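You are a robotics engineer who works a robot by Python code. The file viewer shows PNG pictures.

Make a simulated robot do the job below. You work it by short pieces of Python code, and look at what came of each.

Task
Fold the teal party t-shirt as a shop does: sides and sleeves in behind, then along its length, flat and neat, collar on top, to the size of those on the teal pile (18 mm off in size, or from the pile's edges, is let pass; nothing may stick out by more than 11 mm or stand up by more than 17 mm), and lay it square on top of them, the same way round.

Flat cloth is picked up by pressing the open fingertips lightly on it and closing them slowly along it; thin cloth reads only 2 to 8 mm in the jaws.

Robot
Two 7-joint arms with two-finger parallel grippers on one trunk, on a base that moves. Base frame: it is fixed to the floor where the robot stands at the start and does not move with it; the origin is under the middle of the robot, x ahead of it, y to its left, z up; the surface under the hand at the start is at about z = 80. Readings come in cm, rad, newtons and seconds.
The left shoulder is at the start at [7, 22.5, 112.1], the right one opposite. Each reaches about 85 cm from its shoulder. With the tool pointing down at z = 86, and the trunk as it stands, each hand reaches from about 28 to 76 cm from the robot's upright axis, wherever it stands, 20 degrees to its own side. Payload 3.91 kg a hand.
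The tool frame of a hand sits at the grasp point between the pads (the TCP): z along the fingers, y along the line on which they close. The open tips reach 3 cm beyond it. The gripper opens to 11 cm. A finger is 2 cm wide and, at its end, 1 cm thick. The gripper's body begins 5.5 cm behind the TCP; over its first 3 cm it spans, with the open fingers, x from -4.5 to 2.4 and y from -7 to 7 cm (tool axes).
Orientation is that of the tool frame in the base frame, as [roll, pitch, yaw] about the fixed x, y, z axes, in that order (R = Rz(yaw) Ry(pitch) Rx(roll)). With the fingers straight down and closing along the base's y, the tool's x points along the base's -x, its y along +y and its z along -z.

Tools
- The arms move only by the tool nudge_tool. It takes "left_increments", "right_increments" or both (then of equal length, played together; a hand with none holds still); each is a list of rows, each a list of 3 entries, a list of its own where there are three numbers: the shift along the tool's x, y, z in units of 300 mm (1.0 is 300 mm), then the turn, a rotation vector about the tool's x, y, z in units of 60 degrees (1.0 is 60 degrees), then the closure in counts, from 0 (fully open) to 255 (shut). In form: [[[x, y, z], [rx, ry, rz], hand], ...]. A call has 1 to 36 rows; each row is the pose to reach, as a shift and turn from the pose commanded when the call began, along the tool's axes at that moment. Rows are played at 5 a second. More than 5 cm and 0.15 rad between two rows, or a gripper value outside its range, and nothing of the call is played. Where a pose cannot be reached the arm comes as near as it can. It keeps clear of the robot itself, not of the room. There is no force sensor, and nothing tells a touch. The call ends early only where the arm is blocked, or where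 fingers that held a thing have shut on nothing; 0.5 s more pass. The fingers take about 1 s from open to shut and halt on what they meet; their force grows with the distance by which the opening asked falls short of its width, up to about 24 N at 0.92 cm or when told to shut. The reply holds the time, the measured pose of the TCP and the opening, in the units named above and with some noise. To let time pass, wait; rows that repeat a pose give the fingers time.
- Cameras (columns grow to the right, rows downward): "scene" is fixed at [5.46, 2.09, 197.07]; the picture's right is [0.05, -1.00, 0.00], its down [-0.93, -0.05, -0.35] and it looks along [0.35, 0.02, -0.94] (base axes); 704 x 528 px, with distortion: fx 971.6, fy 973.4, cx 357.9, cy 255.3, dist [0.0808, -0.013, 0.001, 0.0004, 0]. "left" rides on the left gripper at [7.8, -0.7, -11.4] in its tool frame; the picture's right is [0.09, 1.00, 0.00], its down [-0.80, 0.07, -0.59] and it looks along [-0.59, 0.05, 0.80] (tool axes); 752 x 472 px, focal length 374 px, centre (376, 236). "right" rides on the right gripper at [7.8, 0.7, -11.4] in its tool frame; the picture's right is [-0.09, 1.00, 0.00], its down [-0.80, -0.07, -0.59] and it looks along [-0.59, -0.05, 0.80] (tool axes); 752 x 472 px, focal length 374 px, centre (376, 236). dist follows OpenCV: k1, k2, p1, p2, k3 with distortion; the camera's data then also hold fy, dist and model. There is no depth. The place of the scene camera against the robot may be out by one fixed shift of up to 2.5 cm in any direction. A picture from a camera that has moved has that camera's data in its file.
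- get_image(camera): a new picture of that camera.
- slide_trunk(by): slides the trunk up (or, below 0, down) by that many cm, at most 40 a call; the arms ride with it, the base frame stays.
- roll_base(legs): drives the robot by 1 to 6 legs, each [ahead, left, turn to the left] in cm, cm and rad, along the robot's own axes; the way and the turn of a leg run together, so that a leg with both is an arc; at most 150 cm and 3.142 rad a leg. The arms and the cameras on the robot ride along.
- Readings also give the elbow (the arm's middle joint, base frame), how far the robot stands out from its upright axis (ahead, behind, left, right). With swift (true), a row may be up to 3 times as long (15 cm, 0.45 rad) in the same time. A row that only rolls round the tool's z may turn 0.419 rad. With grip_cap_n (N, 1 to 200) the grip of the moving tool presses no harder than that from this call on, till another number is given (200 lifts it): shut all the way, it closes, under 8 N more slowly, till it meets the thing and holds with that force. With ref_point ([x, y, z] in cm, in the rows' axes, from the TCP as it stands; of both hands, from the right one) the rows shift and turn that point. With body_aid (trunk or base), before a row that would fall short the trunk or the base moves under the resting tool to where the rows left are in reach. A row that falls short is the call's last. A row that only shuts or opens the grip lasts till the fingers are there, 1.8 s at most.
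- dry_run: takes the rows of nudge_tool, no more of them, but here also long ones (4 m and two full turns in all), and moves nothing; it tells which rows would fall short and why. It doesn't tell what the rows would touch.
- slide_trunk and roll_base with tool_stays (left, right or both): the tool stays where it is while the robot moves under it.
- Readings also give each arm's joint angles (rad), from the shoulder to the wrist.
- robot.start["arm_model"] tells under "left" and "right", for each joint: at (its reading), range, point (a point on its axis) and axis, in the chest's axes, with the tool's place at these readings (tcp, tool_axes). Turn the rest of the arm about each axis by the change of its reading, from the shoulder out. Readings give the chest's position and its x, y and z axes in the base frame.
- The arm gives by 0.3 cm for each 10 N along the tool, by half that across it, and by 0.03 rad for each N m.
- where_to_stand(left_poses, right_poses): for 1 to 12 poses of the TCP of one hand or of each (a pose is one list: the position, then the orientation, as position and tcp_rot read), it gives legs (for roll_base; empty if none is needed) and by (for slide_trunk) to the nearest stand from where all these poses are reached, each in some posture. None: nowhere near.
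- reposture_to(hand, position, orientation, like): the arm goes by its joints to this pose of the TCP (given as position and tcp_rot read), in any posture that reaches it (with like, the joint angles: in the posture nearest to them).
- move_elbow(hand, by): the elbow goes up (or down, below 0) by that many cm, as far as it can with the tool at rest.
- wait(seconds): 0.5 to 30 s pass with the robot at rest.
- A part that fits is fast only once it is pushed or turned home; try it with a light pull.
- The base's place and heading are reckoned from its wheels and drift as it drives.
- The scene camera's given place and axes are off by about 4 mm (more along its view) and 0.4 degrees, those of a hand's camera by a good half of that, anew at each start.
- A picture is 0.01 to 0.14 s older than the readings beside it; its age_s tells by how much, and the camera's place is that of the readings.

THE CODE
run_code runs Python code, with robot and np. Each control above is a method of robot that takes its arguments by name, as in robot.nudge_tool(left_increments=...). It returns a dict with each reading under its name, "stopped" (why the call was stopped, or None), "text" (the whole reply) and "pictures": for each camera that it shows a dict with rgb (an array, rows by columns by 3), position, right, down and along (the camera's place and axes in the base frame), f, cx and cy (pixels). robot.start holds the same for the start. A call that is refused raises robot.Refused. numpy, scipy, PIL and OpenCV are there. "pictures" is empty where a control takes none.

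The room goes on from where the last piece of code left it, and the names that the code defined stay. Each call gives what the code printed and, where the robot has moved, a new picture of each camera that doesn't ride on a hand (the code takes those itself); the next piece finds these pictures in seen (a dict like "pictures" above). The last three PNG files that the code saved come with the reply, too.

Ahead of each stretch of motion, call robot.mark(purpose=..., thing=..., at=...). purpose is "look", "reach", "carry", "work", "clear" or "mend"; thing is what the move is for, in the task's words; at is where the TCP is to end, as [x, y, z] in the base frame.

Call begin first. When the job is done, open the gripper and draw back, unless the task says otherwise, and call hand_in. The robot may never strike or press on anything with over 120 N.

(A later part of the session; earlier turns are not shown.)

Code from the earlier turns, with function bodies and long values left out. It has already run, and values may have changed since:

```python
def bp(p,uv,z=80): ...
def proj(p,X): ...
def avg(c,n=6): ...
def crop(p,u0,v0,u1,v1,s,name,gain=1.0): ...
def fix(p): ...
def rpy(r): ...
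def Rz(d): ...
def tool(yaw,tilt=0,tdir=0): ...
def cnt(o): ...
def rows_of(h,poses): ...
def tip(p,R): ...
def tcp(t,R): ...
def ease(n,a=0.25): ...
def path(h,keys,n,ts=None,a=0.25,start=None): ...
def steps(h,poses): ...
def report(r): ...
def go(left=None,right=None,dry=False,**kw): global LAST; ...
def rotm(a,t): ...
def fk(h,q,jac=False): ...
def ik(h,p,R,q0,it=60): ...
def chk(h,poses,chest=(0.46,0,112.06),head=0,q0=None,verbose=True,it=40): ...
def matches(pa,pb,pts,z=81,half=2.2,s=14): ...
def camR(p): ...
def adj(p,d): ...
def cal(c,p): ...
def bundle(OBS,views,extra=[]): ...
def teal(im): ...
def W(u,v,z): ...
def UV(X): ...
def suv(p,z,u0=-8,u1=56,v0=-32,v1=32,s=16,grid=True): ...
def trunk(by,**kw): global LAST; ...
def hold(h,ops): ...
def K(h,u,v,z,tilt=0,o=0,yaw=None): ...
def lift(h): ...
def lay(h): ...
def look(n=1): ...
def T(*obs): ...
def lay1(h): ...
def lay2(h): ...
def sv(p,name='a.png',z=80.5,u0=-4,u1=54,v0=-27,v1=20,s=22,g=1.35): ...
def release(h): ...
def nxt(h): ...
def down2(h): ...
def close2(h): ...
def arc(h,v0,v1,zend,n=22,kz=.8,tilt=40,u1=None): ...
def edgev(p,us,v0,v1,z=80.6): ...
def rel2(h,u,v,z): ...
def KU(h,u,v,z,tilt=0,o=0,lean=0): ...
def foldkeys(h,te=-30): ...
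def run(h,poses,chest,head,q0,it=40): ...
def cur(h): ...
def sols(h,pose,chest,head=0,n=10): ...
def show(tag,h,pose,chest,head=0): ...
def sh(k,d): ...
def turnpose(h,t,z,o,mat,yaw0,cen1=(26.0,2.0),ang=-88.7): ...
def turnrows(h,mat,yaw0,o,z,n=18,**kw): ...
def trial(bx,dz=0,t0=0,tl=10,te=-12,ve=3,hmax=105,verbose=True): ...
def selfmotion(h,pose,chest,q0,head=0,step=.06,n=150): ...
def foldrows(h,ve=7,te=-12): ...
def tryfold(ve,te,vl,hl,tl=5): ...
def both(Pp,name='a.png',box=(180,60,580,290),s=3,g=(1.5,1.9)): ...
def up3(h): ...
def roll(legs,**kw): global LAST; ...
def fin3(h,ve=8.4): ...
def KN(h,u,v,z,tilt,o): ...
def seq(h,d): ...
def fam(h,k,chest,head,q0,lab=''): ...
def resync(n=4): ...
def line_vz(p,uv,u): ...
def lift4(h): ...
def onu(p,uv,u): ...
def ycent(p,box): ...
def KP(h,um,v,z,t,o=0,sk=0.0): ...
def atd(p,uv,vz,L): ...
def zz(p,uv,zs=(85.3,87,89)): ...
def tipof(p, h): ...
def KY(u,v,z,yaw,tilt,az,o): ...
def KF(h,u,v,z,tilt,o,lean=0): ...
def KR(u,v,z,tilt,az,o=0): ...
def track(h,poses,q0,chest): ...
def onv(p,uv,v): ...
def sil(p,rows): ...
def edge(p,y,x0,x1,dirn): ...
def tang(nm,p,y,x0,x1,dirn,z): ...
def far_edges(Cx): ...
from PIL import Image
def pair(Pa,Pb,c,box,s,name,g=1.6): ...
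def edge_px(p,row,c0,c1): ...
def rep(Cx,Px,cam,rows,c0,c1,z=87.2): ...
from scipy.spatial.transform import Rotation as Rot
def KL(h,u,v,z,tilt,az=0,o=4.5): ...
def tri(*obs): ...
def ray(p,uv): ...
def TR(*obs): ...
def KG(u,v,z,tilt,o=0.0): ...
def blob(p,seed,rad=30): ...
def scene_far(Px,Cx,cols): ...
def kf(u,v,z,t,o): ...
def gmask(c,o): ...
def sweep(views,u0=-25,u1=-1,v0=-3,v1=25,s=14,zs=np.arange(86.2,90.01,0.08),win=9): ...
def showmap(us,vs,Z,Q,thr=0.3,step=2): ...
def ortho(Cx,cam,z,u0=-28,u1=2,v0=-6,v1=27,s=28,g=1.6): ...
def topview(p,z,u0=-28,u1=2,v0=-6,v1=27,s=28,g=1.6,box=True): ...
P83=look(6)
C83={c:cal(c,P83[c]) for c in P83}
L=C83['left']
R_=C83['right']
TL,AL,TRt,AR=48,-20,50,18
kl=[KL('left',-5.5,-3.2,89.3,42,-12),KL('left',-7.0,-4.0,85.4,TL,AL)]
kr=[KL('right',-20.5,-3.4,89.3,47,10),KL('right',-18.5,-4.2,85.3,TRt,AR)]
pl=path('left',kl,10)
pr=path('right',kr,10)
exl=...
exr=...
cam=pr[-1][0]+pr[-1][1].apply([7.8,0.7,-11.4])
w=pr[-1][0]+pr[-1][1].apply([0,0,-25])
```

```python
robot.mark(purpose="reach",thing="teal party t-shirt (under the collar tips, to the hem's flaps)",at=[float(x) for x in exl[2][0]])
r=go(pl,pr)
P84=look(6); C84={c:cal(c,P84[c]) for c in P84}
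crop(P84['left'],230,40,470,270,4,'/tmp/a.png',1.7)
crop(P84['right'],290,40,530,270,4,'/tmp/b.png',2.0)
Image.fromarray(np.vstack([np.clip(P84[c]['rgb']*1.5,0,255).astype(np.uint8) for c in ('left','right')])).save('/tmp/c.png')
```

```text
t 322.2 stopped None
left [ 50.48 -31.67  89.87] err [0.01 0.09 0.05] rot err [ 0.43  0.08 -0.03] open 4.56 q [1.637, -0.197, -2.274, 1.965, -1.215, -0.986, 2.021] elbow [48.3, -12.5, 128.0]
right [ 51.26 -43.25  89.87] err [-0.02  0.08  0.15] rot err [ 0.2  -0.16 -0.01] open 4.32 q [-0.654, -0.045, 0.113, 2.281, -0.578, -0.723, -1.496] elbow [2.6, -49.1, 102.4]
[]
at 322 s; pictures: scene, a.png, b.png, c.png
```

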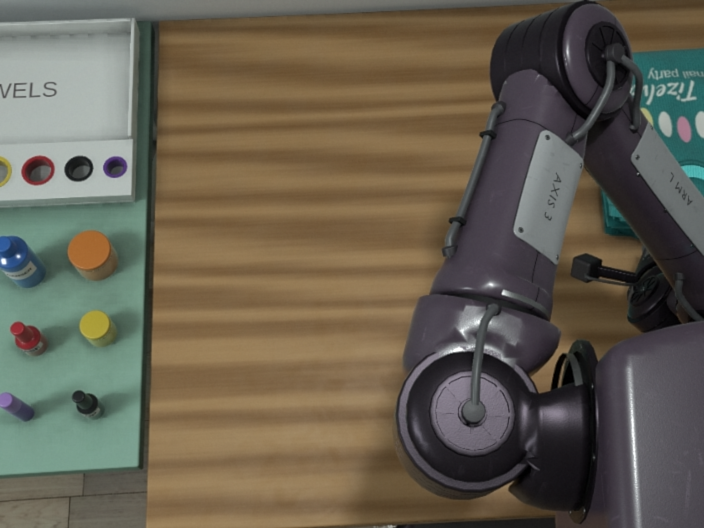

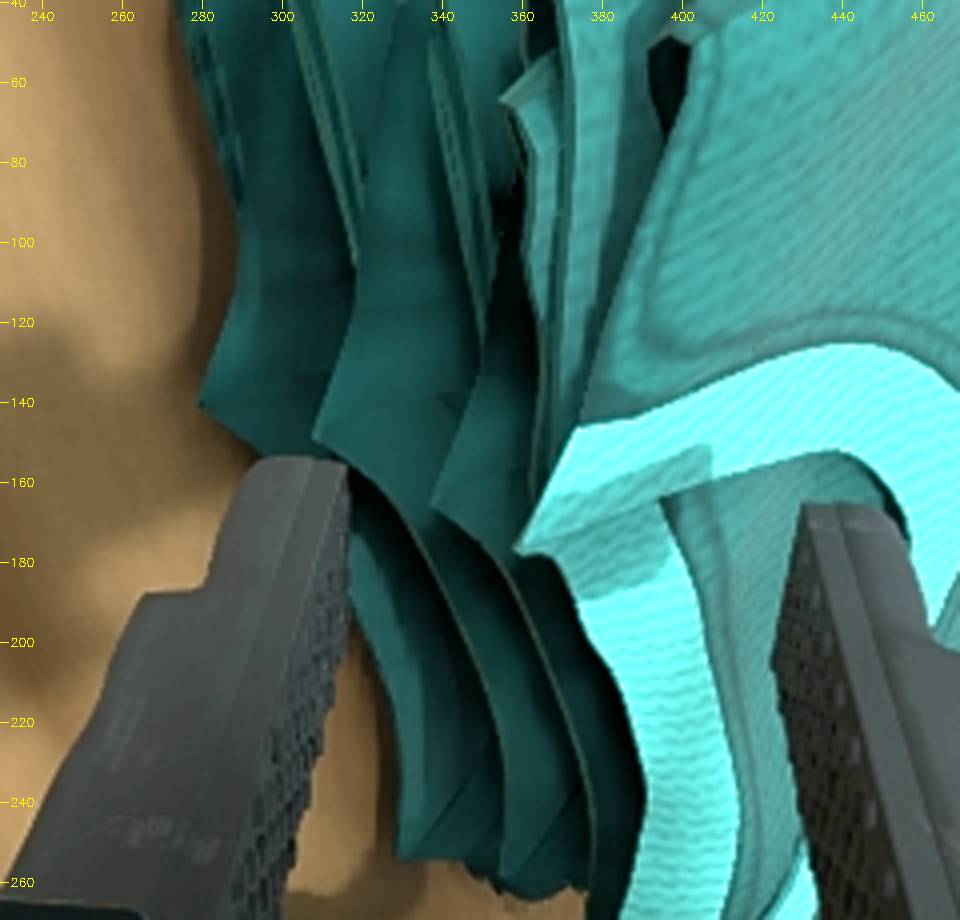

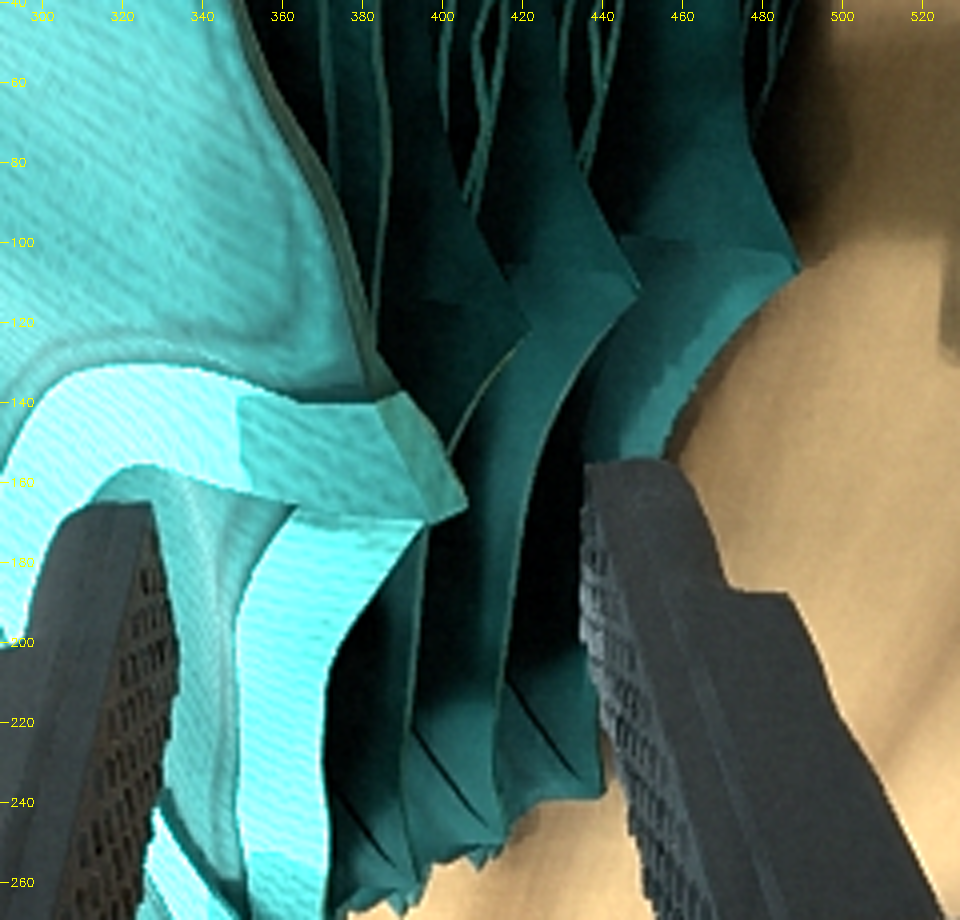

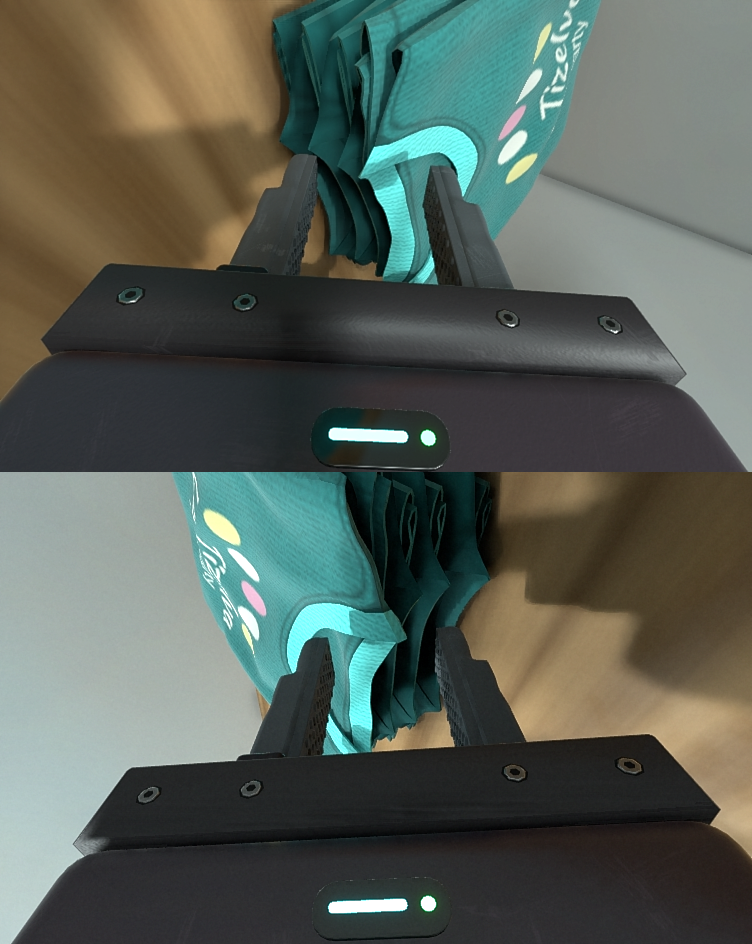

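```python
L=C84['left'];R_=C84['right']
print('left tip',TR((L,(358,177)),(C83['left'],(228.5,227))))
print('left band outer corner',TR((L,(373.5,146)),(C83['left'],(247,208))))
print('right tip front',TR((R_,(396,170)),(C83['right'],(547,249))),'back',TR((R_,(406,166)),(C83['right'],(551,246))))
print('right band outer',TR((R_,(383,140)),(C83['right'],(530,227))))
print('L shoulder corner',TR((L,(402,50)),(C83['left'],(275,143))))
print('L inner hem corner',TR((L,(354.5,64)),(C83['left'],(247,142))))
print('L flap edge',[zz(L,uv,(86.5,86.7)) for uv in [(372,100),(369,130),(367,152)]])
print('L inner edge',[zz(L,uv,(86.3,86.5)) for uv in [(363,115),(364,140),(362,165)]])
print('R inner edge',[zz(R_,uv,(86.3,86.5)) for uv in [(384,50),(386,85),(383,120)]])
print('R flap edge',[zz(R_,uv,(86.5,86.7)) for uv in [(370,50),(373,85)]])
print('pile tips',zz(L,(337,166),(85,)),zz(R_,(421,122),(85.1,)))
print('R back band centre',zz(R_,(371,215),(87,87.5,88)))
```

```text
left tip (array([-7.62, -2.09, 86.99]), array([0.01, 0.01]))
left band outer corner (array([-6.54, -1.08, 87.25]), array([0.01, 0.01]))
right tip front (array([-18.17,  -2.39,  87.57]), array([0.01, 0.01])) back (array([-17.97,  -2.32,  86.9 ]), array([0.05, 0.05]))
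right band outer (array([-19.09,  -1.4 ,  87.61]), array([0.01, 0.01]))
L shoulder corner (array([-2.93,  0.35, 88.11]), array([0., 0.]))
L inner hem corner (array([-3.45, -0.45, 86.36]), array([0.01, 0.01]))
L flap edge [[array([-5.2, -0. , 86.5]), array([-5. , -0.2, 86.7])], [array([-6.4, -0.5, 86.5]), array([-6.2, -0.7, 86.7])], [array([-7.3, -0.9, 86.5]), array([-7.1, -1. , 86.7])]]
L inner edge [[array([-5.7, -0.5, 86.3]), array([-5.5, -0.7, 86.5])], [array([-6.8, -0.7, 86.3]), array([-6.6, -0.9, 86.5])], [array([-8. , -1.2, 86.3]), array([-7.7, -1.3, 86.5])]]
R inner edge [[array([-21.7,   0.6,  86.3]), array([-21.8,   0.4,  86.5])], [array([-20.4,   0.2,  86.3]), array([-20.5,  -0. ,  86.5])], [array([-18.7,   0.1,  86.3]), array([-18.9,  -0.1,  86.5])]]
R flap edge [[array([-21.5,   1.2,  86.5]), array([-21.6,   1. ,  86.7])], [array([-20.2,   0.8,  86.5]), array([-20.3,   0.6,  86.7])]]
pile tips [array([-8.3, -1.7, 85. ])] [array([-18.9,  -1.2,  85.1])]
R back band centre [array([-13.5,  -0.7,  87. ]), array([-14.2,  -1.2,  87.5]), array([-15. ,  -1.7,  88. ])]
at 322 s; pictures: none, as the robot has not moved
```

```python
def KI(h,u,v,z,tilt,az=0,o=4.5):
    k=KN(h,u,v,z,tilt,o); R0=Rot.from_euler('z',az,degrees=True)*k[1]
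    offs=[R0.apply([0,s*(o/2),3]) for s in (-1,1)]
    off=min(offs,key=lambda x:x[2])
    return (np.array(W(u,v,z))-off,R0,o)
kl=[KI('left',-7.8,-1.7,86.15,TL,AL),KI('left',-7.8,-1.5,87.5,TL,AL),KI('left',-7.75,-0.9,88.4,TL,AL)]
kr=[KI('right',-17.9,-1.65,86.05,TRt,AR),KI('right',-17.95,-1.3,87.5,TRt,AR),KI('right',-18.05,-0.6,88.5,TRt,AR)]
pl=path('left',kl[:1],4)+path('left',kl[1:],6,start=kl[0]); pr=path('right',kr[:1],4)+path('right',kr[1:],6,start=kr[0])
r=go(pl,pr,dry=True)
r=go(pl,pr)
P85=look(6); C85={c:cal(c,P85[c]) for c in P85}
crop(P85['left'],210,40,450,270,4,'/tmp/a.png',1.7)
crop(P85['right'],300,40,540,270,4,'/tmp/b.png',2.0)
Image.fromarray(np.vstack([np.clip(P85[c]['rgb']*1.5,0,255).astype(np.uint8) for c in ('left','right')])).save('/tmp/c.png')
```

```text
left max step [0.56 0.  ]
right max step [0.63 0.  ]
every row is in reach
t 324.5 stopped None
left [ 52.96 -31.96  92.15] err [-0.03  0.08  0.07] rot err [ 0.32  0.1  -0.15] open 4.56 q [1.639, -0.054, -2.169, 1.974, -1.175, -0.983, 1.817] elbow [49.1, -8.4, 128.2]
right [ 54.18 -42.77  92.32] err [-0.05  0.01  0.17] rot err [ 0.2  -0.16 -0.01] open 4.32 q [-0.525, -0.042, 0.11, 2.281, -0.639, -0.838, -1.408] elbow [6.0, -49.2, 100.3]
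[]
at 325 s; pictures: scene, a.png, b.png, c.png
```

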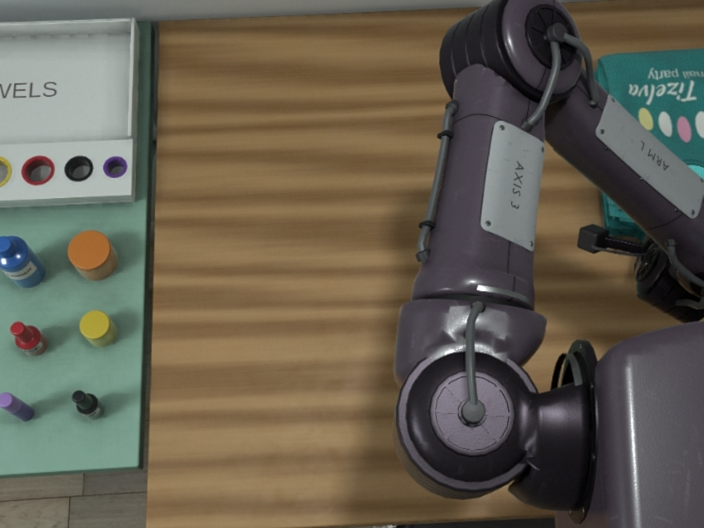

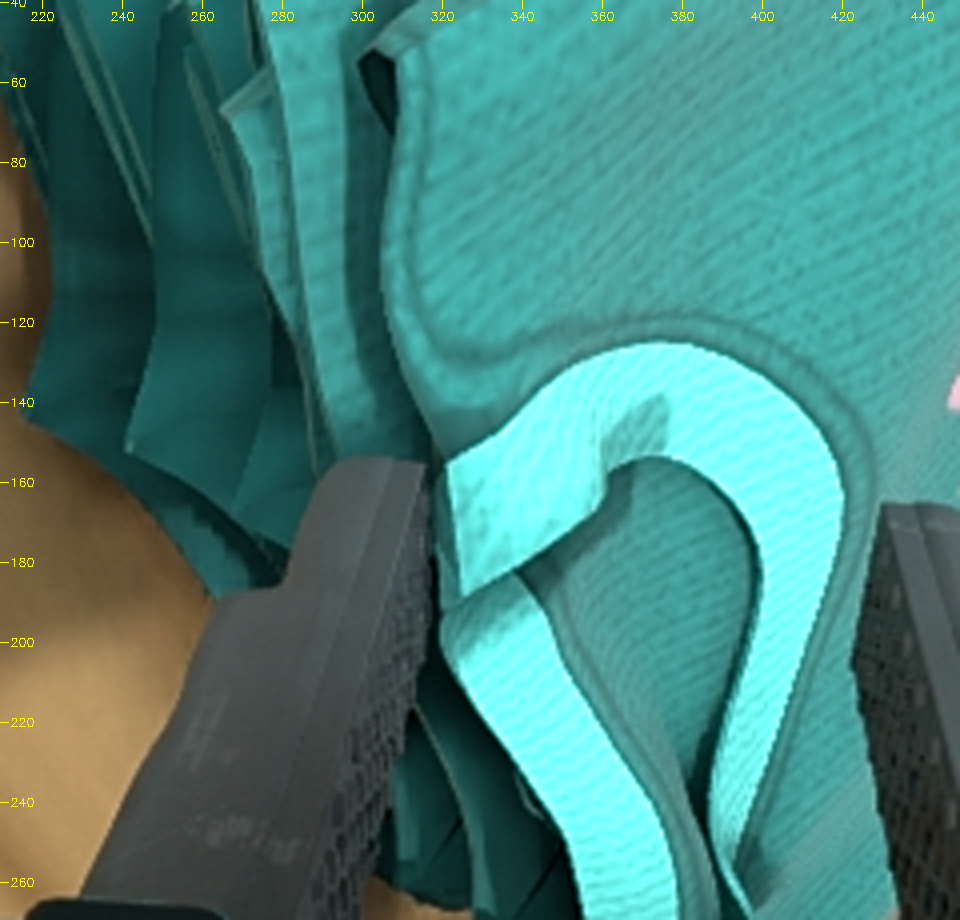

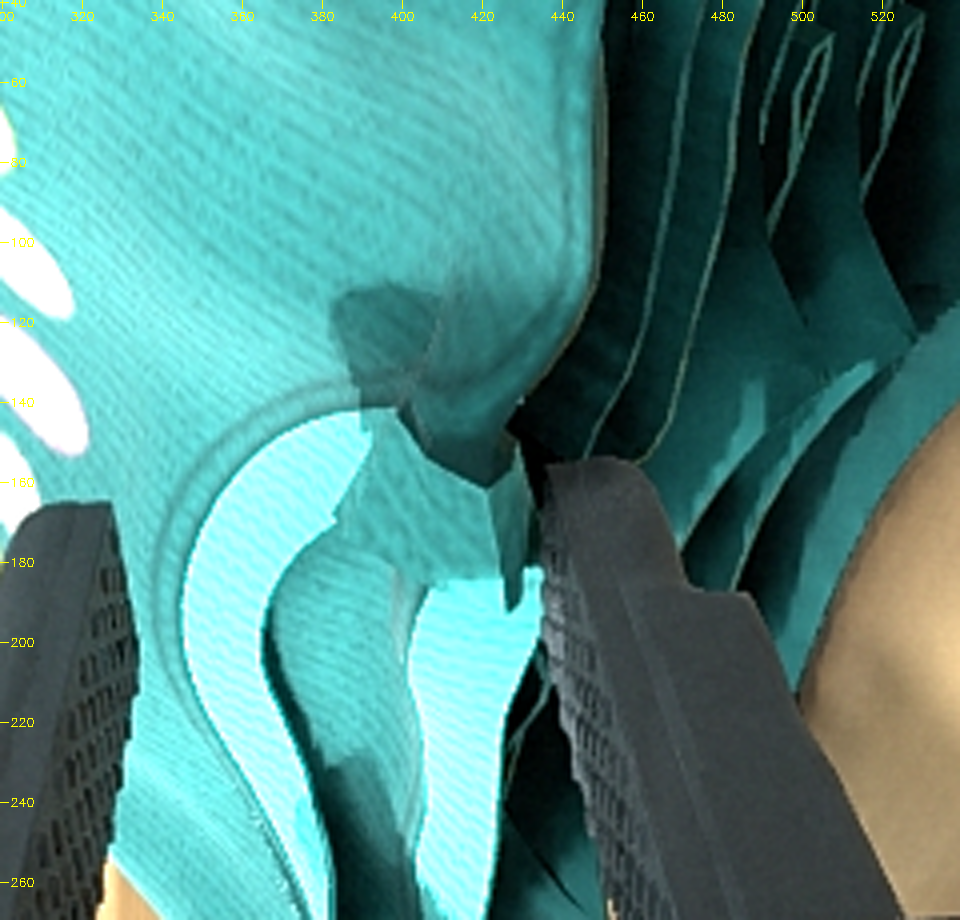

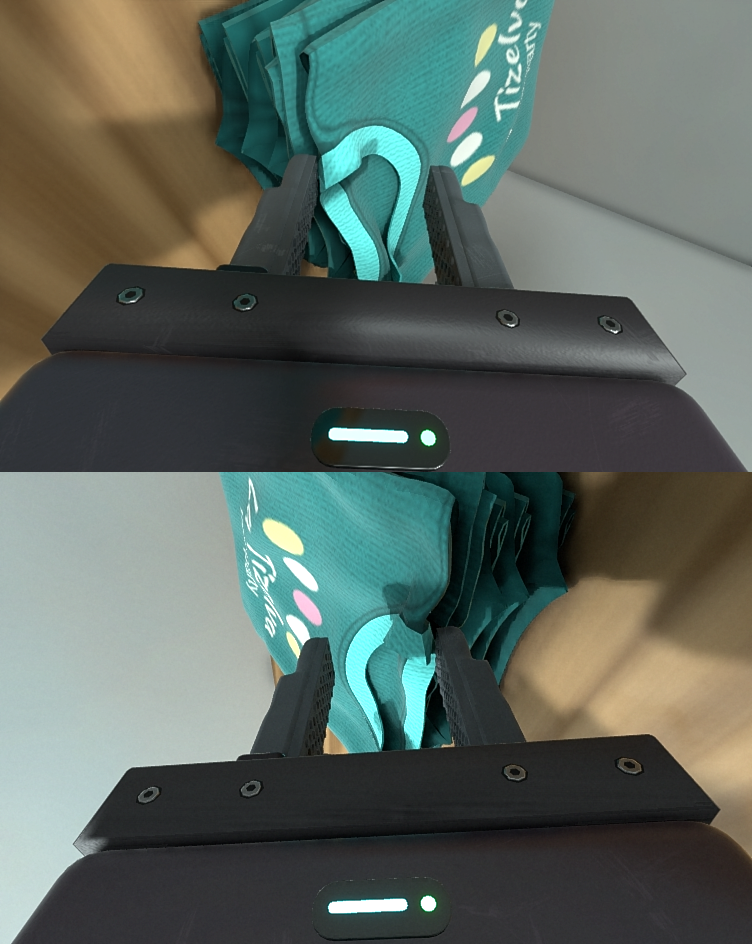

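```python
R_=C85['right'];L=C85['left']
for uv in [(483,70),(478,100),(470,130),(466,147),(460,154)]: print('inner',uv,onv(R_,uv,0.1),zz(R_,uv,(86.4,)))
for uv in [(468,65),(463,100),(458,130),(450,143),(446,152)]: print('flap',uv,onv(R_,uv,0.6),zz(R_,uv,(86.6,)))
for uv in [(284,100),(288,130),(294,152)]: print('Lflap',uv,zz(L,uv,(86.6,)))
crop(P85['right'],410,90,500,230,9,'/tmp/a.png',4.0)
crop(P85['left'],260,100,370,270,7,'/tmp/b.png',2.4)
```

```text
inner (483, 70) [-21.76   0.1   86.67] [array([-21.6,   0.3,  86.4])]
inner (478, 100) [-20.39   0.1   86.29] [array([-20.5,   0. ,  86.4])]
inner (470, 130) [-18.85   0.1   86.09] [array([-19.1,  -0.1,  86.4])]
inner (466, 147) [-17.84   0.1   85.92] [array([-18.2,  -0.2,  86.4])]
inner (460, 154) [-17.56   0.1   86.23] [array([-17.7,  -0. ,  86.4])]
flap (468, 65) [-21.81   0.6   87.  ] [array([-21.6,   0.9,  86.6])]
flap (463, 100) [-20.22   0.6   86.61] [array([-20.2,   0.6,  86.6])]
flap (458, 130) [-18.61   0.6   86.25] [array([-18.9,   0.4,  86.6])]
flap (450, 143) [-18.01   0.6   86.57] [array([-18. ,   0.6,  86.6])]
flap (446, 152) [-17.53   0.6   86.67] [array([-17.5,   0.6,  86.6])]
Lflap (284, 100) [array([-4.8, -0.3, 86.6])]
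Lflap (288, 130) [array([-6. , -0.6, 86.6])]
Lflap (294, 152) [array([-7.1, -0.7, 86.6])]
at 325 s; pictures: a.png, b.png
```

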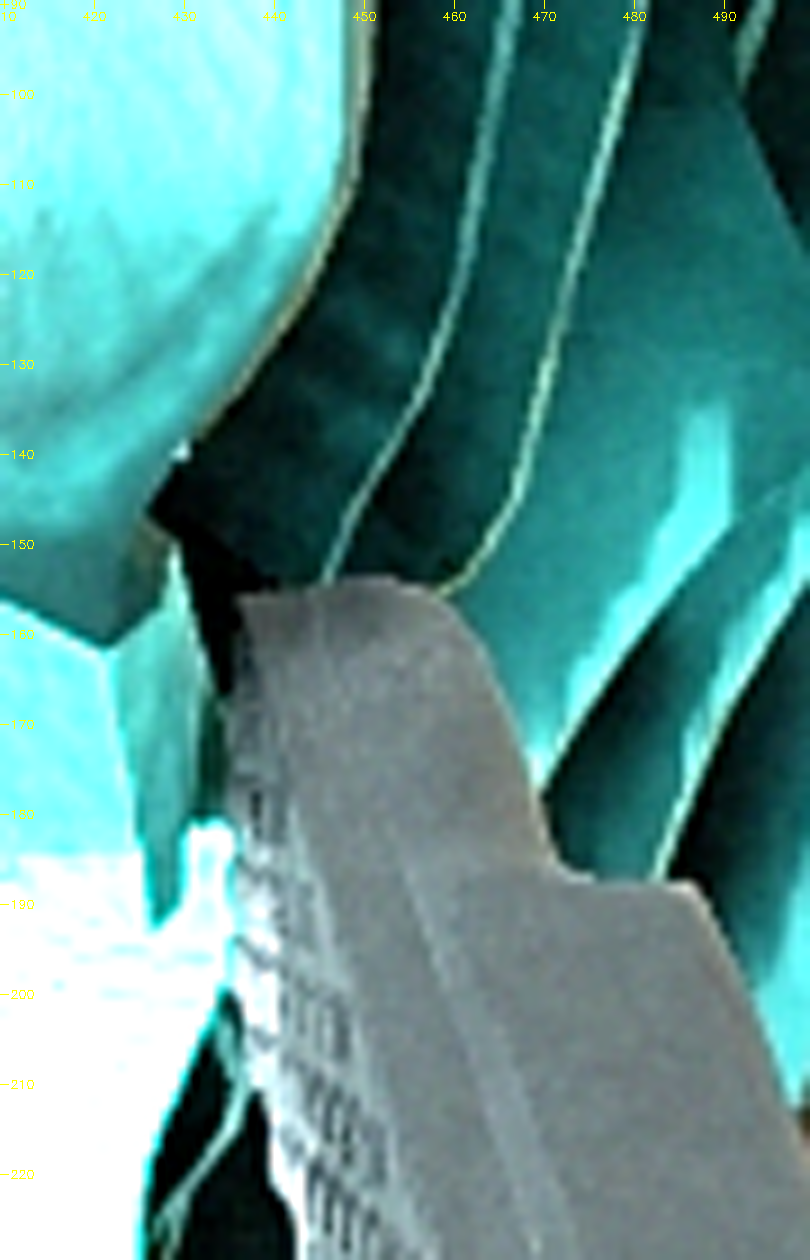

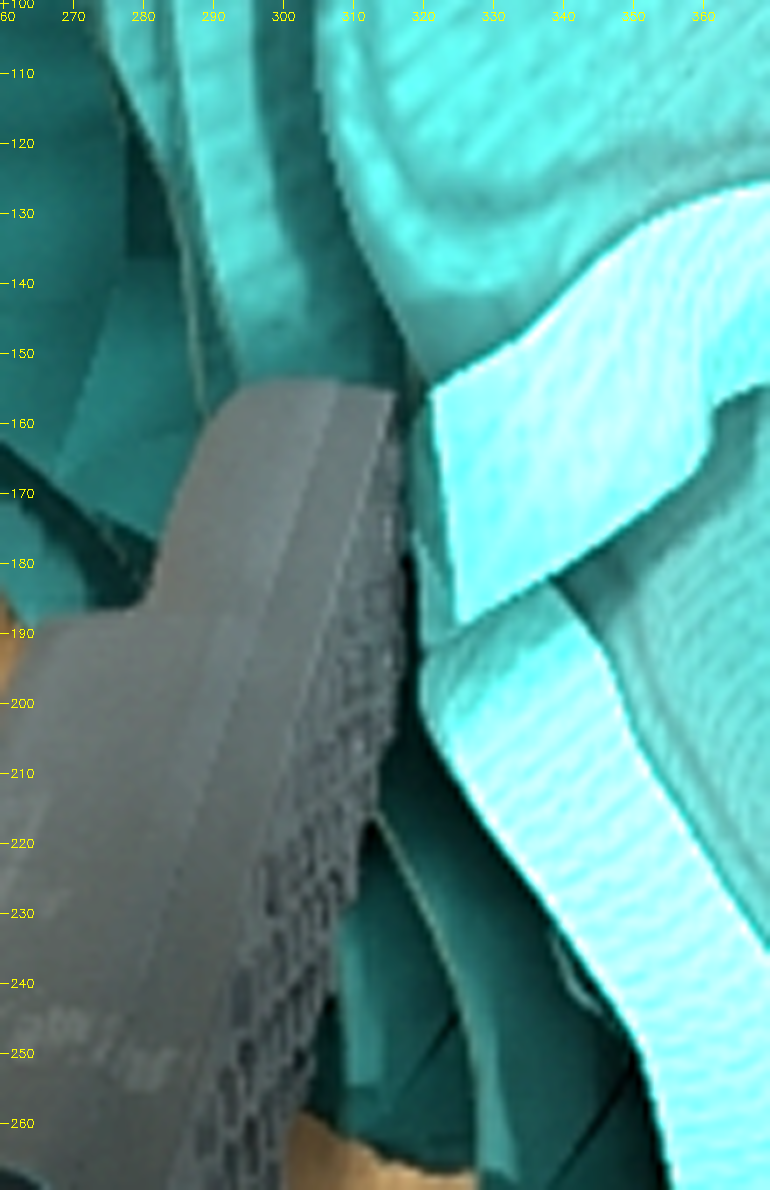

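```python
robot.mark(purpose="work",thing="teal party t-shirt (draw the hem's side flaps in)",at=[float(x) for x in KL('left',-9.0,0.7,86.5,TL,AL)[0]])
kl=[KI('left',-7.6,0.7,88.8,TL,AL),KL('left',-7.3,0.7,86.48,TL,AL)]
kr=[KI('right',-18.4,1.6,89.0,TRt,AR),KL('right',-18.8,1.75,86.38,TRt,AR)]
r=go(path('left',kl,8),path('right',kr,8))
P86=look(6); C86={c:cal(c,P86[c]) for c in P86}
crop(P86['left'],210,10,450,250,4,'/tmp/a.png',1.7)
crop(P86['right'],300,10,540,250,4,'/tmp/b.png',2.2)
Image.fromarray(np.vstack([np.clip(P86[c]['rgb']*1.5,0,255).astype(np.uint8) for c in ('left','right')])).save('/tmp/c.png')
```

```text
t 327.1 stopped None
left [ 55.07 -31.54  91.13] err [-0.11  0.06  0.23] rot err [ 0.31  0.05 -0.03] open 4.49 q [1.66, -0.026, -2.231, 1.93, -0.997, -0.969, 1.674] elbow [49.1, -7.5, 128.8]
right [ 57.15 -42.95  91.12] err [-0.08  0.08  0.32] rot err [ 0.27 -0.32  0.16] open 4.54 q [-0.417, -0.031, 0.11, 2.168, -0.634, -0.831, -1.415] elbow [8.9, -49.5, 99.2]
[]
at 327 s; pictures: scene, a.png, b.png, c.png
```

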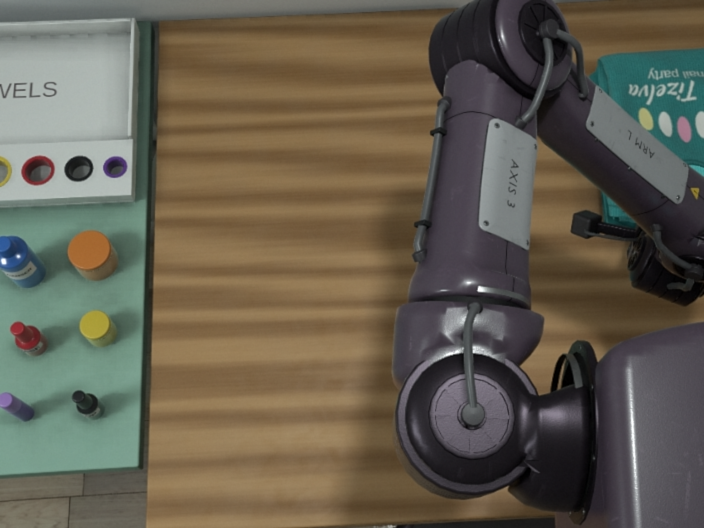

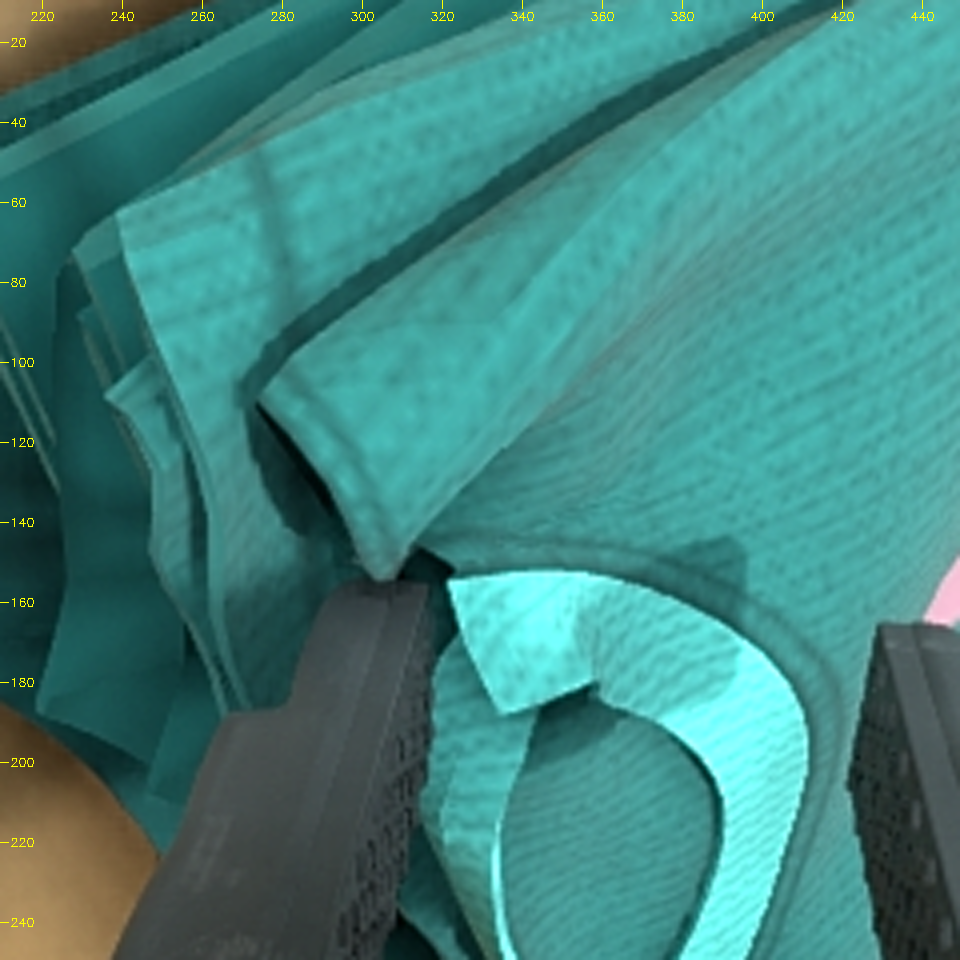

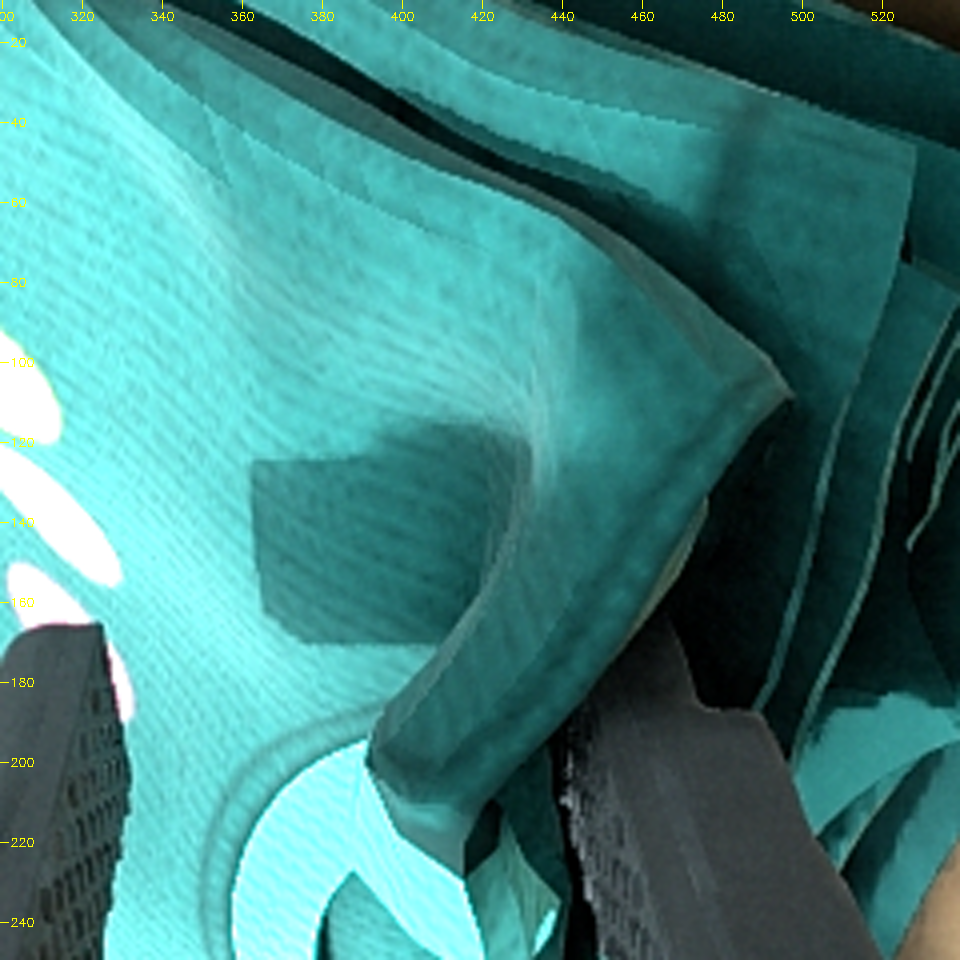

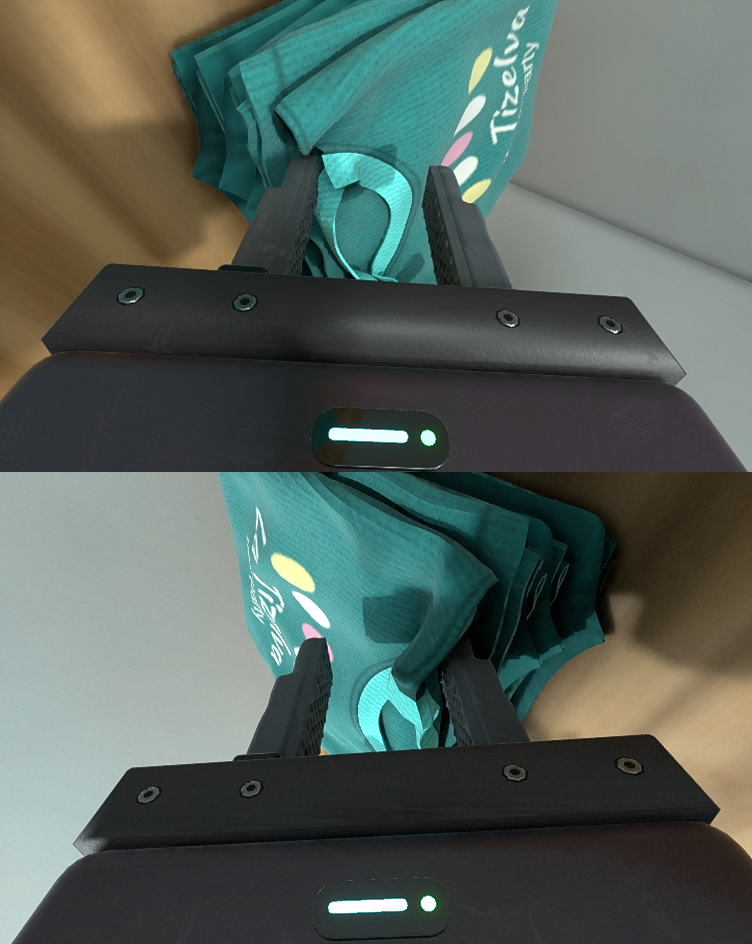

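```python
kl=[KL('left',-8.5,0.55,86.54,TL,AL)]
kr=[KL('right',-17.9,1.65,86.45,TRt,AR)]
r=go(path('left',kl,6),path('right',kr,6))
P87=look(6); C87={c:cal(c,P87[c]) for c in P87}
crop(P87['left'],190,10,430,250,4,'/tmp/a.png',1.7)
crop(P87['right'],320,10,560,250,4,'/tmp/b.png',2.2)
Image.fromarray(np.vstack([np.clip(P87[c]['rgb']*1.5,0,255).astype(np.uint8) for c in ('left','right')])).save('/tmp/c.png')
```

```text
t 328.5 stopped None
left [ 55.14 -32.6   91.1 ] err [-0.01  0.2   0.14] rot err [ 0.7  -0.05 -0.03] open 4.49 q [1.639, -0.052, -2.206, 1.895, -1.035, -0.96, 1.681] elbow [49.1, -8.3, 128.2]
right [ 57.04 -42.18  91.15] err [-0.   -0.03  0.28] rot err [ 0.01 -0.3   0.1 ] open 4.56 q [-0.429, -0.031, 0.072, 2.176, -0.574, -0.841, -1.45] elbow [8.6, -49.4, 99.3]
[]
at 329 s; pictures: scene, a.png, b.png, c.png
```

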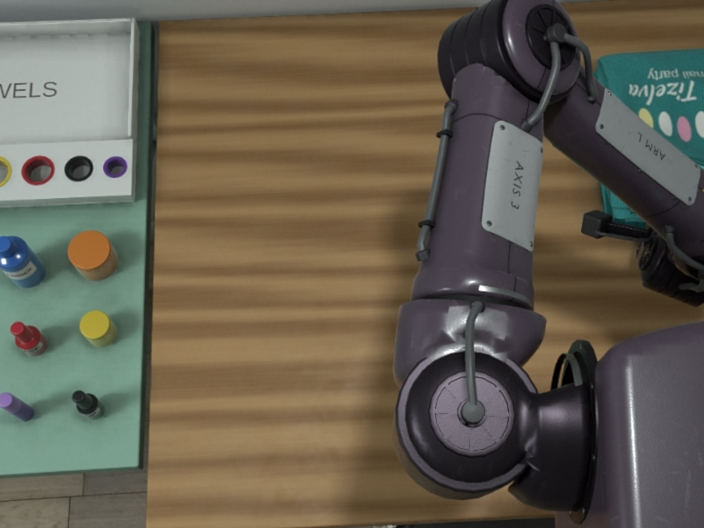

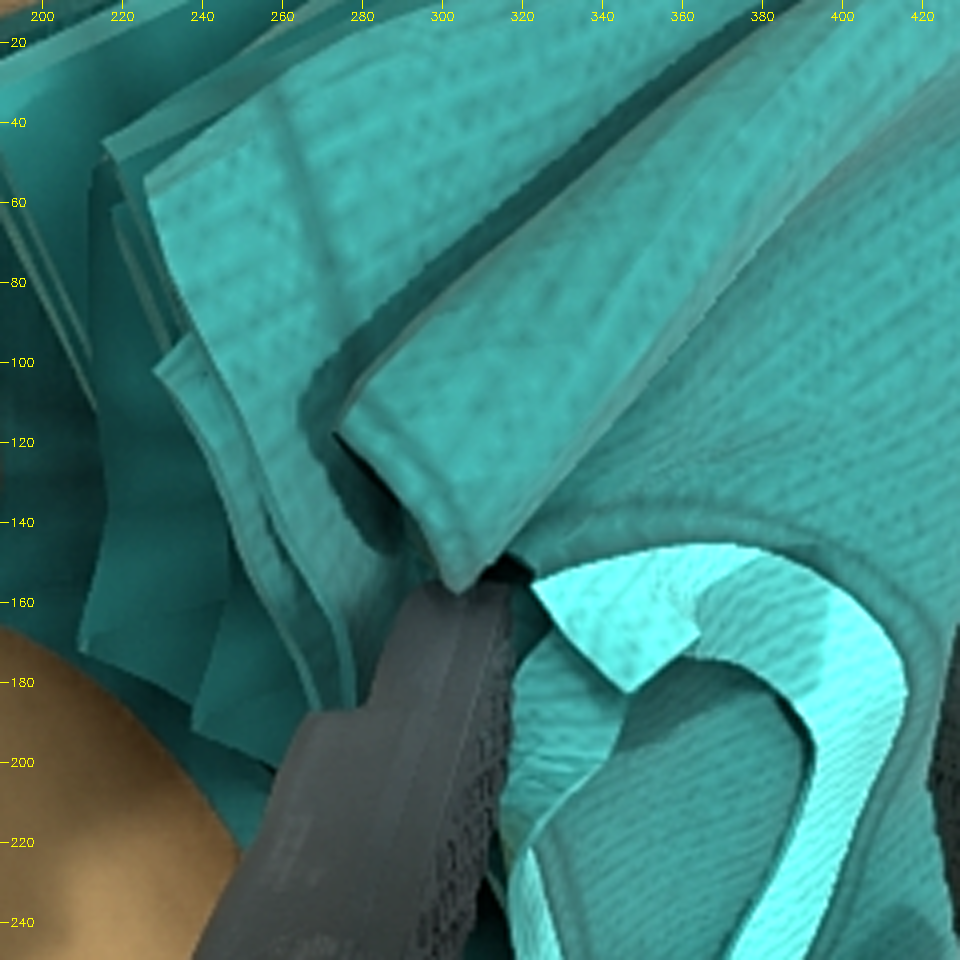

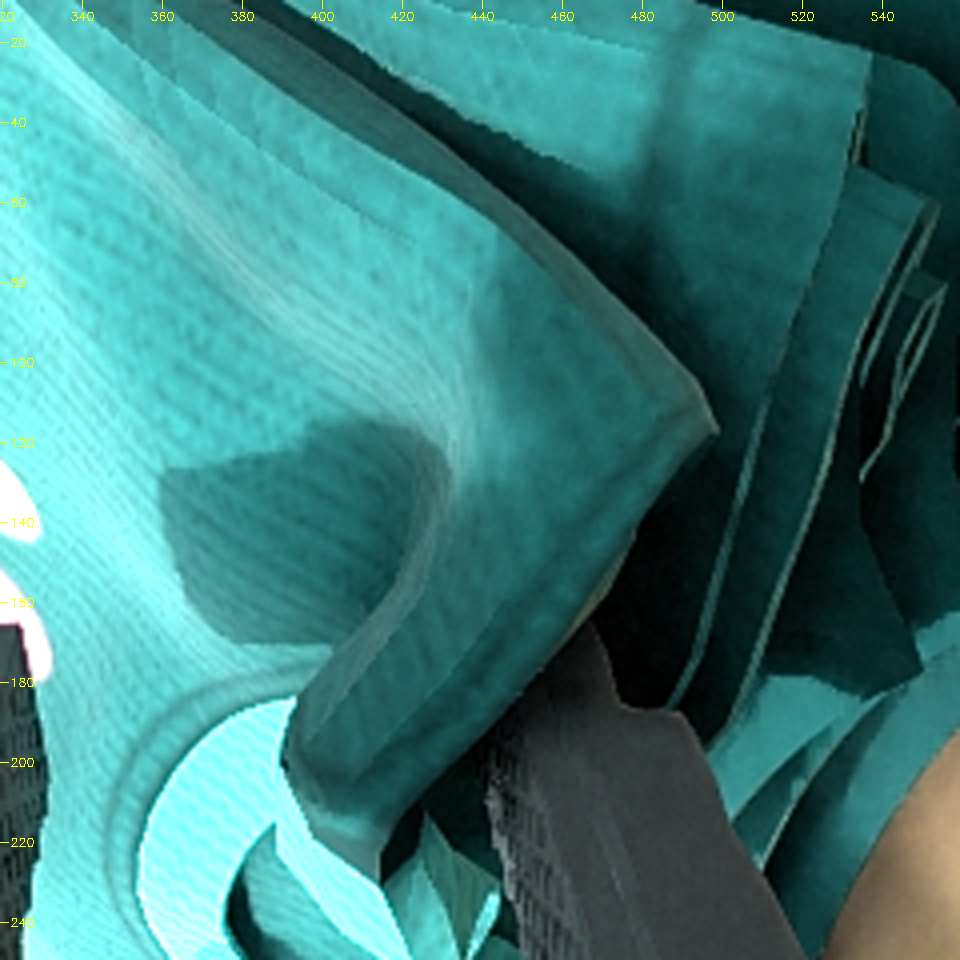

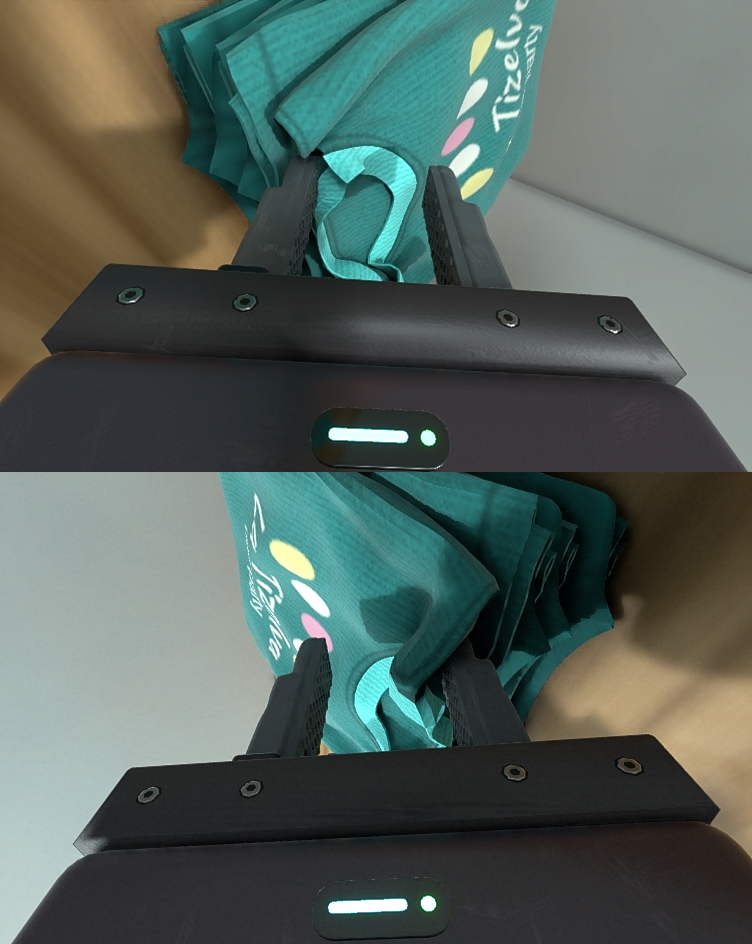

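```python
print('L corner',zz(C86['left'],(238.5,63),(86.6,)),zz(C87['left'],(226,54),(86.6,)))
print('L seam',zz(C86['left'],(272,45),(86.6,)),zz(C87['left'],(256,32),(86.6,)))
print('L inner corner',zz(C86['left'],(236,109),(86.4,)),zz(C87['left'],(228,102),(86.4,)))
print('L pile corner',zz(C86['left'],(228,72),(84.2,)),zz(C87['left'],(215.5,45),(84.2,)))
print('R corner',zz(C86['right'],(528,46),(86.4,)),zz(C87['right'],(537,22),(86.4,)))
print('R inner corner',zz(C86['right'],(539,83),(86.4,)),zz(C87['right'],(550,58),(86.4,)))
print('L edge',[zz(C87['left'],uv,(86.5,))[0].tolist()[:2] for uv in [(226,54),(256,30),(280,14),(305,3)]])
print('L shoulder',zz(C87['left'],(273,117),(87.5,88)),'R shoulder',zz(C87['right'],(499,117),(87.5,88)))
crop(P87['scene'],575,30,704,250,5,'/tmp/a.png',1.6)
```

```text
L corner [array([-2.1,  0.2, 86.6])] [array([-2.7, -0.1, 86.6])]
L seam [array([-2.1,  1.6, 86.6])] [array([-2.6,  1.2, 86.6])]
L inner corner [array([-3.4, -0.5, 86.4])] [array([-4.1, -0.6, 86.4])]
L pile corner [array([-3.2,  0.8, 84.2])] [array([-3.2,  0.8, 84.2])]
R corner [array([-24.1,   1.2,  86.4])] [array([-24. ,   1.2,  86.4])]
R inner corner [array([-23.3,   0.4,  86.4])] [array([-23.3,   0.4,  86.4])]
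L edge [[-2.7, -0.0], [-2.6, 1.3], [-2.5, 2.3], [-2.6, 3.4]]
L shoulder [array([-4.8,  0.1, 87.5]), array([-4.5, -0.1, 88. ])] R shoulder [array([-21.4,   0.6,  87.5]), array([-21.7,   0.4,  88. ])]
at 329 s; pictures: a.png
```

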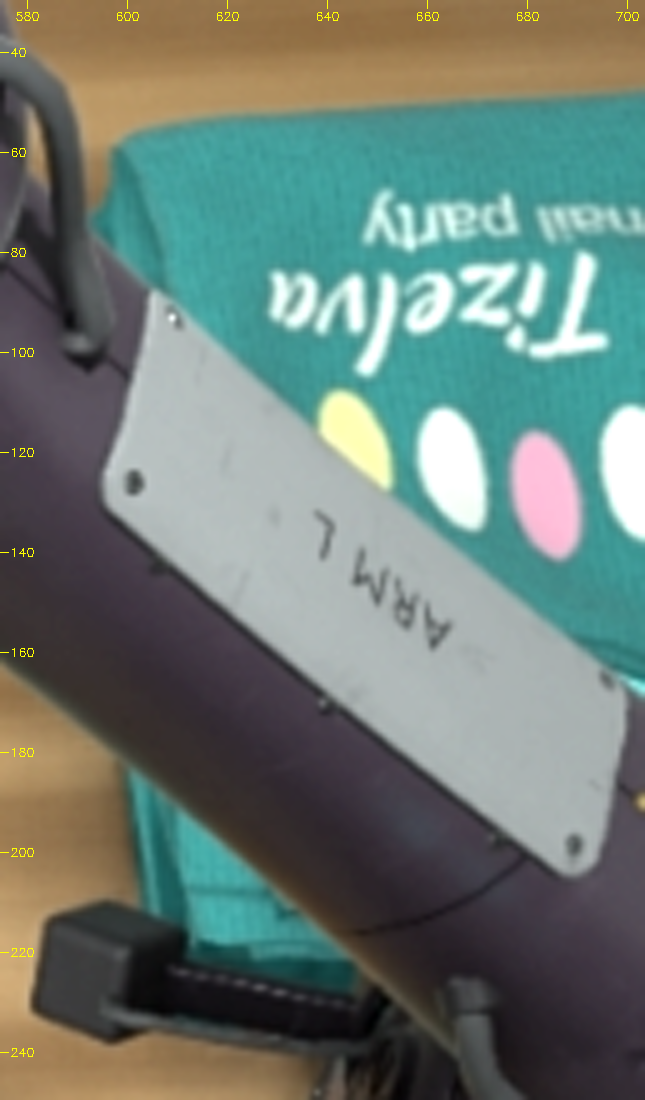

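```python
kl1=KL('left',-9.5,0.55,86.54,TL,AL)
pl=path('left',[kl1],5)
kr=[KL('right',-18.3,1.35,87.1,TRt,AR),KL('right',-19.5,1.15,87.1,TRt,AR),KL('right',-19.6,1.15,86.33,TRt,AR)]
pr=path('right',kr,6)
pr=pr+path('right',[KL('right',-18.3,1.1,86.33,TRt,AR)],6,start=pr[-1])
pl=pl+[kl1]*(len(pr)-len(pl))
r=go(pl,pr,dry=True)
r=go(pl,pr)
P88=look(6); C88={c:cal(c,P88[c]) for c in P88}
crop(P88['left'],180,0,420,240,4,'/tmp/a.png',1.7)
crop(P88['right'],320,10,560,250,4,'/tmp/b.png',2.2)
Image.fromarray(np.vstack([np.clip(P88[c]['rgb']*1.5,0,255).astype(np.uint8) for c in ('left','right')])).save('/tmp/c.png')
```

```text
left max step [0.25 0.  ]
right max step [0.66 0.  ]
every row is in reach
t 331.2 stopped None
left [ 55.2  -33.72  91.09] err [-0.05  0.08  0.13] rot err [ 0.57 -0.08 -0.15] open 4.51 q [1.635, -0.084, -2.196, 1.866, -1.045, -0.944, 1.691] elbow [49.0, -9.3, 128.1]
right [ 56.54 -42.67  91.04] err [ 0.   -0.07  0.29] rot err [ 0.01 -0.3  -0.01] open 4.56 q [-0.447, -0.037, 0.093, 2.187, -0.599, -0.829, -1.445] elbow [8.1, -49.4, 99.5]
[]
at 331 s; pictures: scene, a.png, b.png, c.png
```

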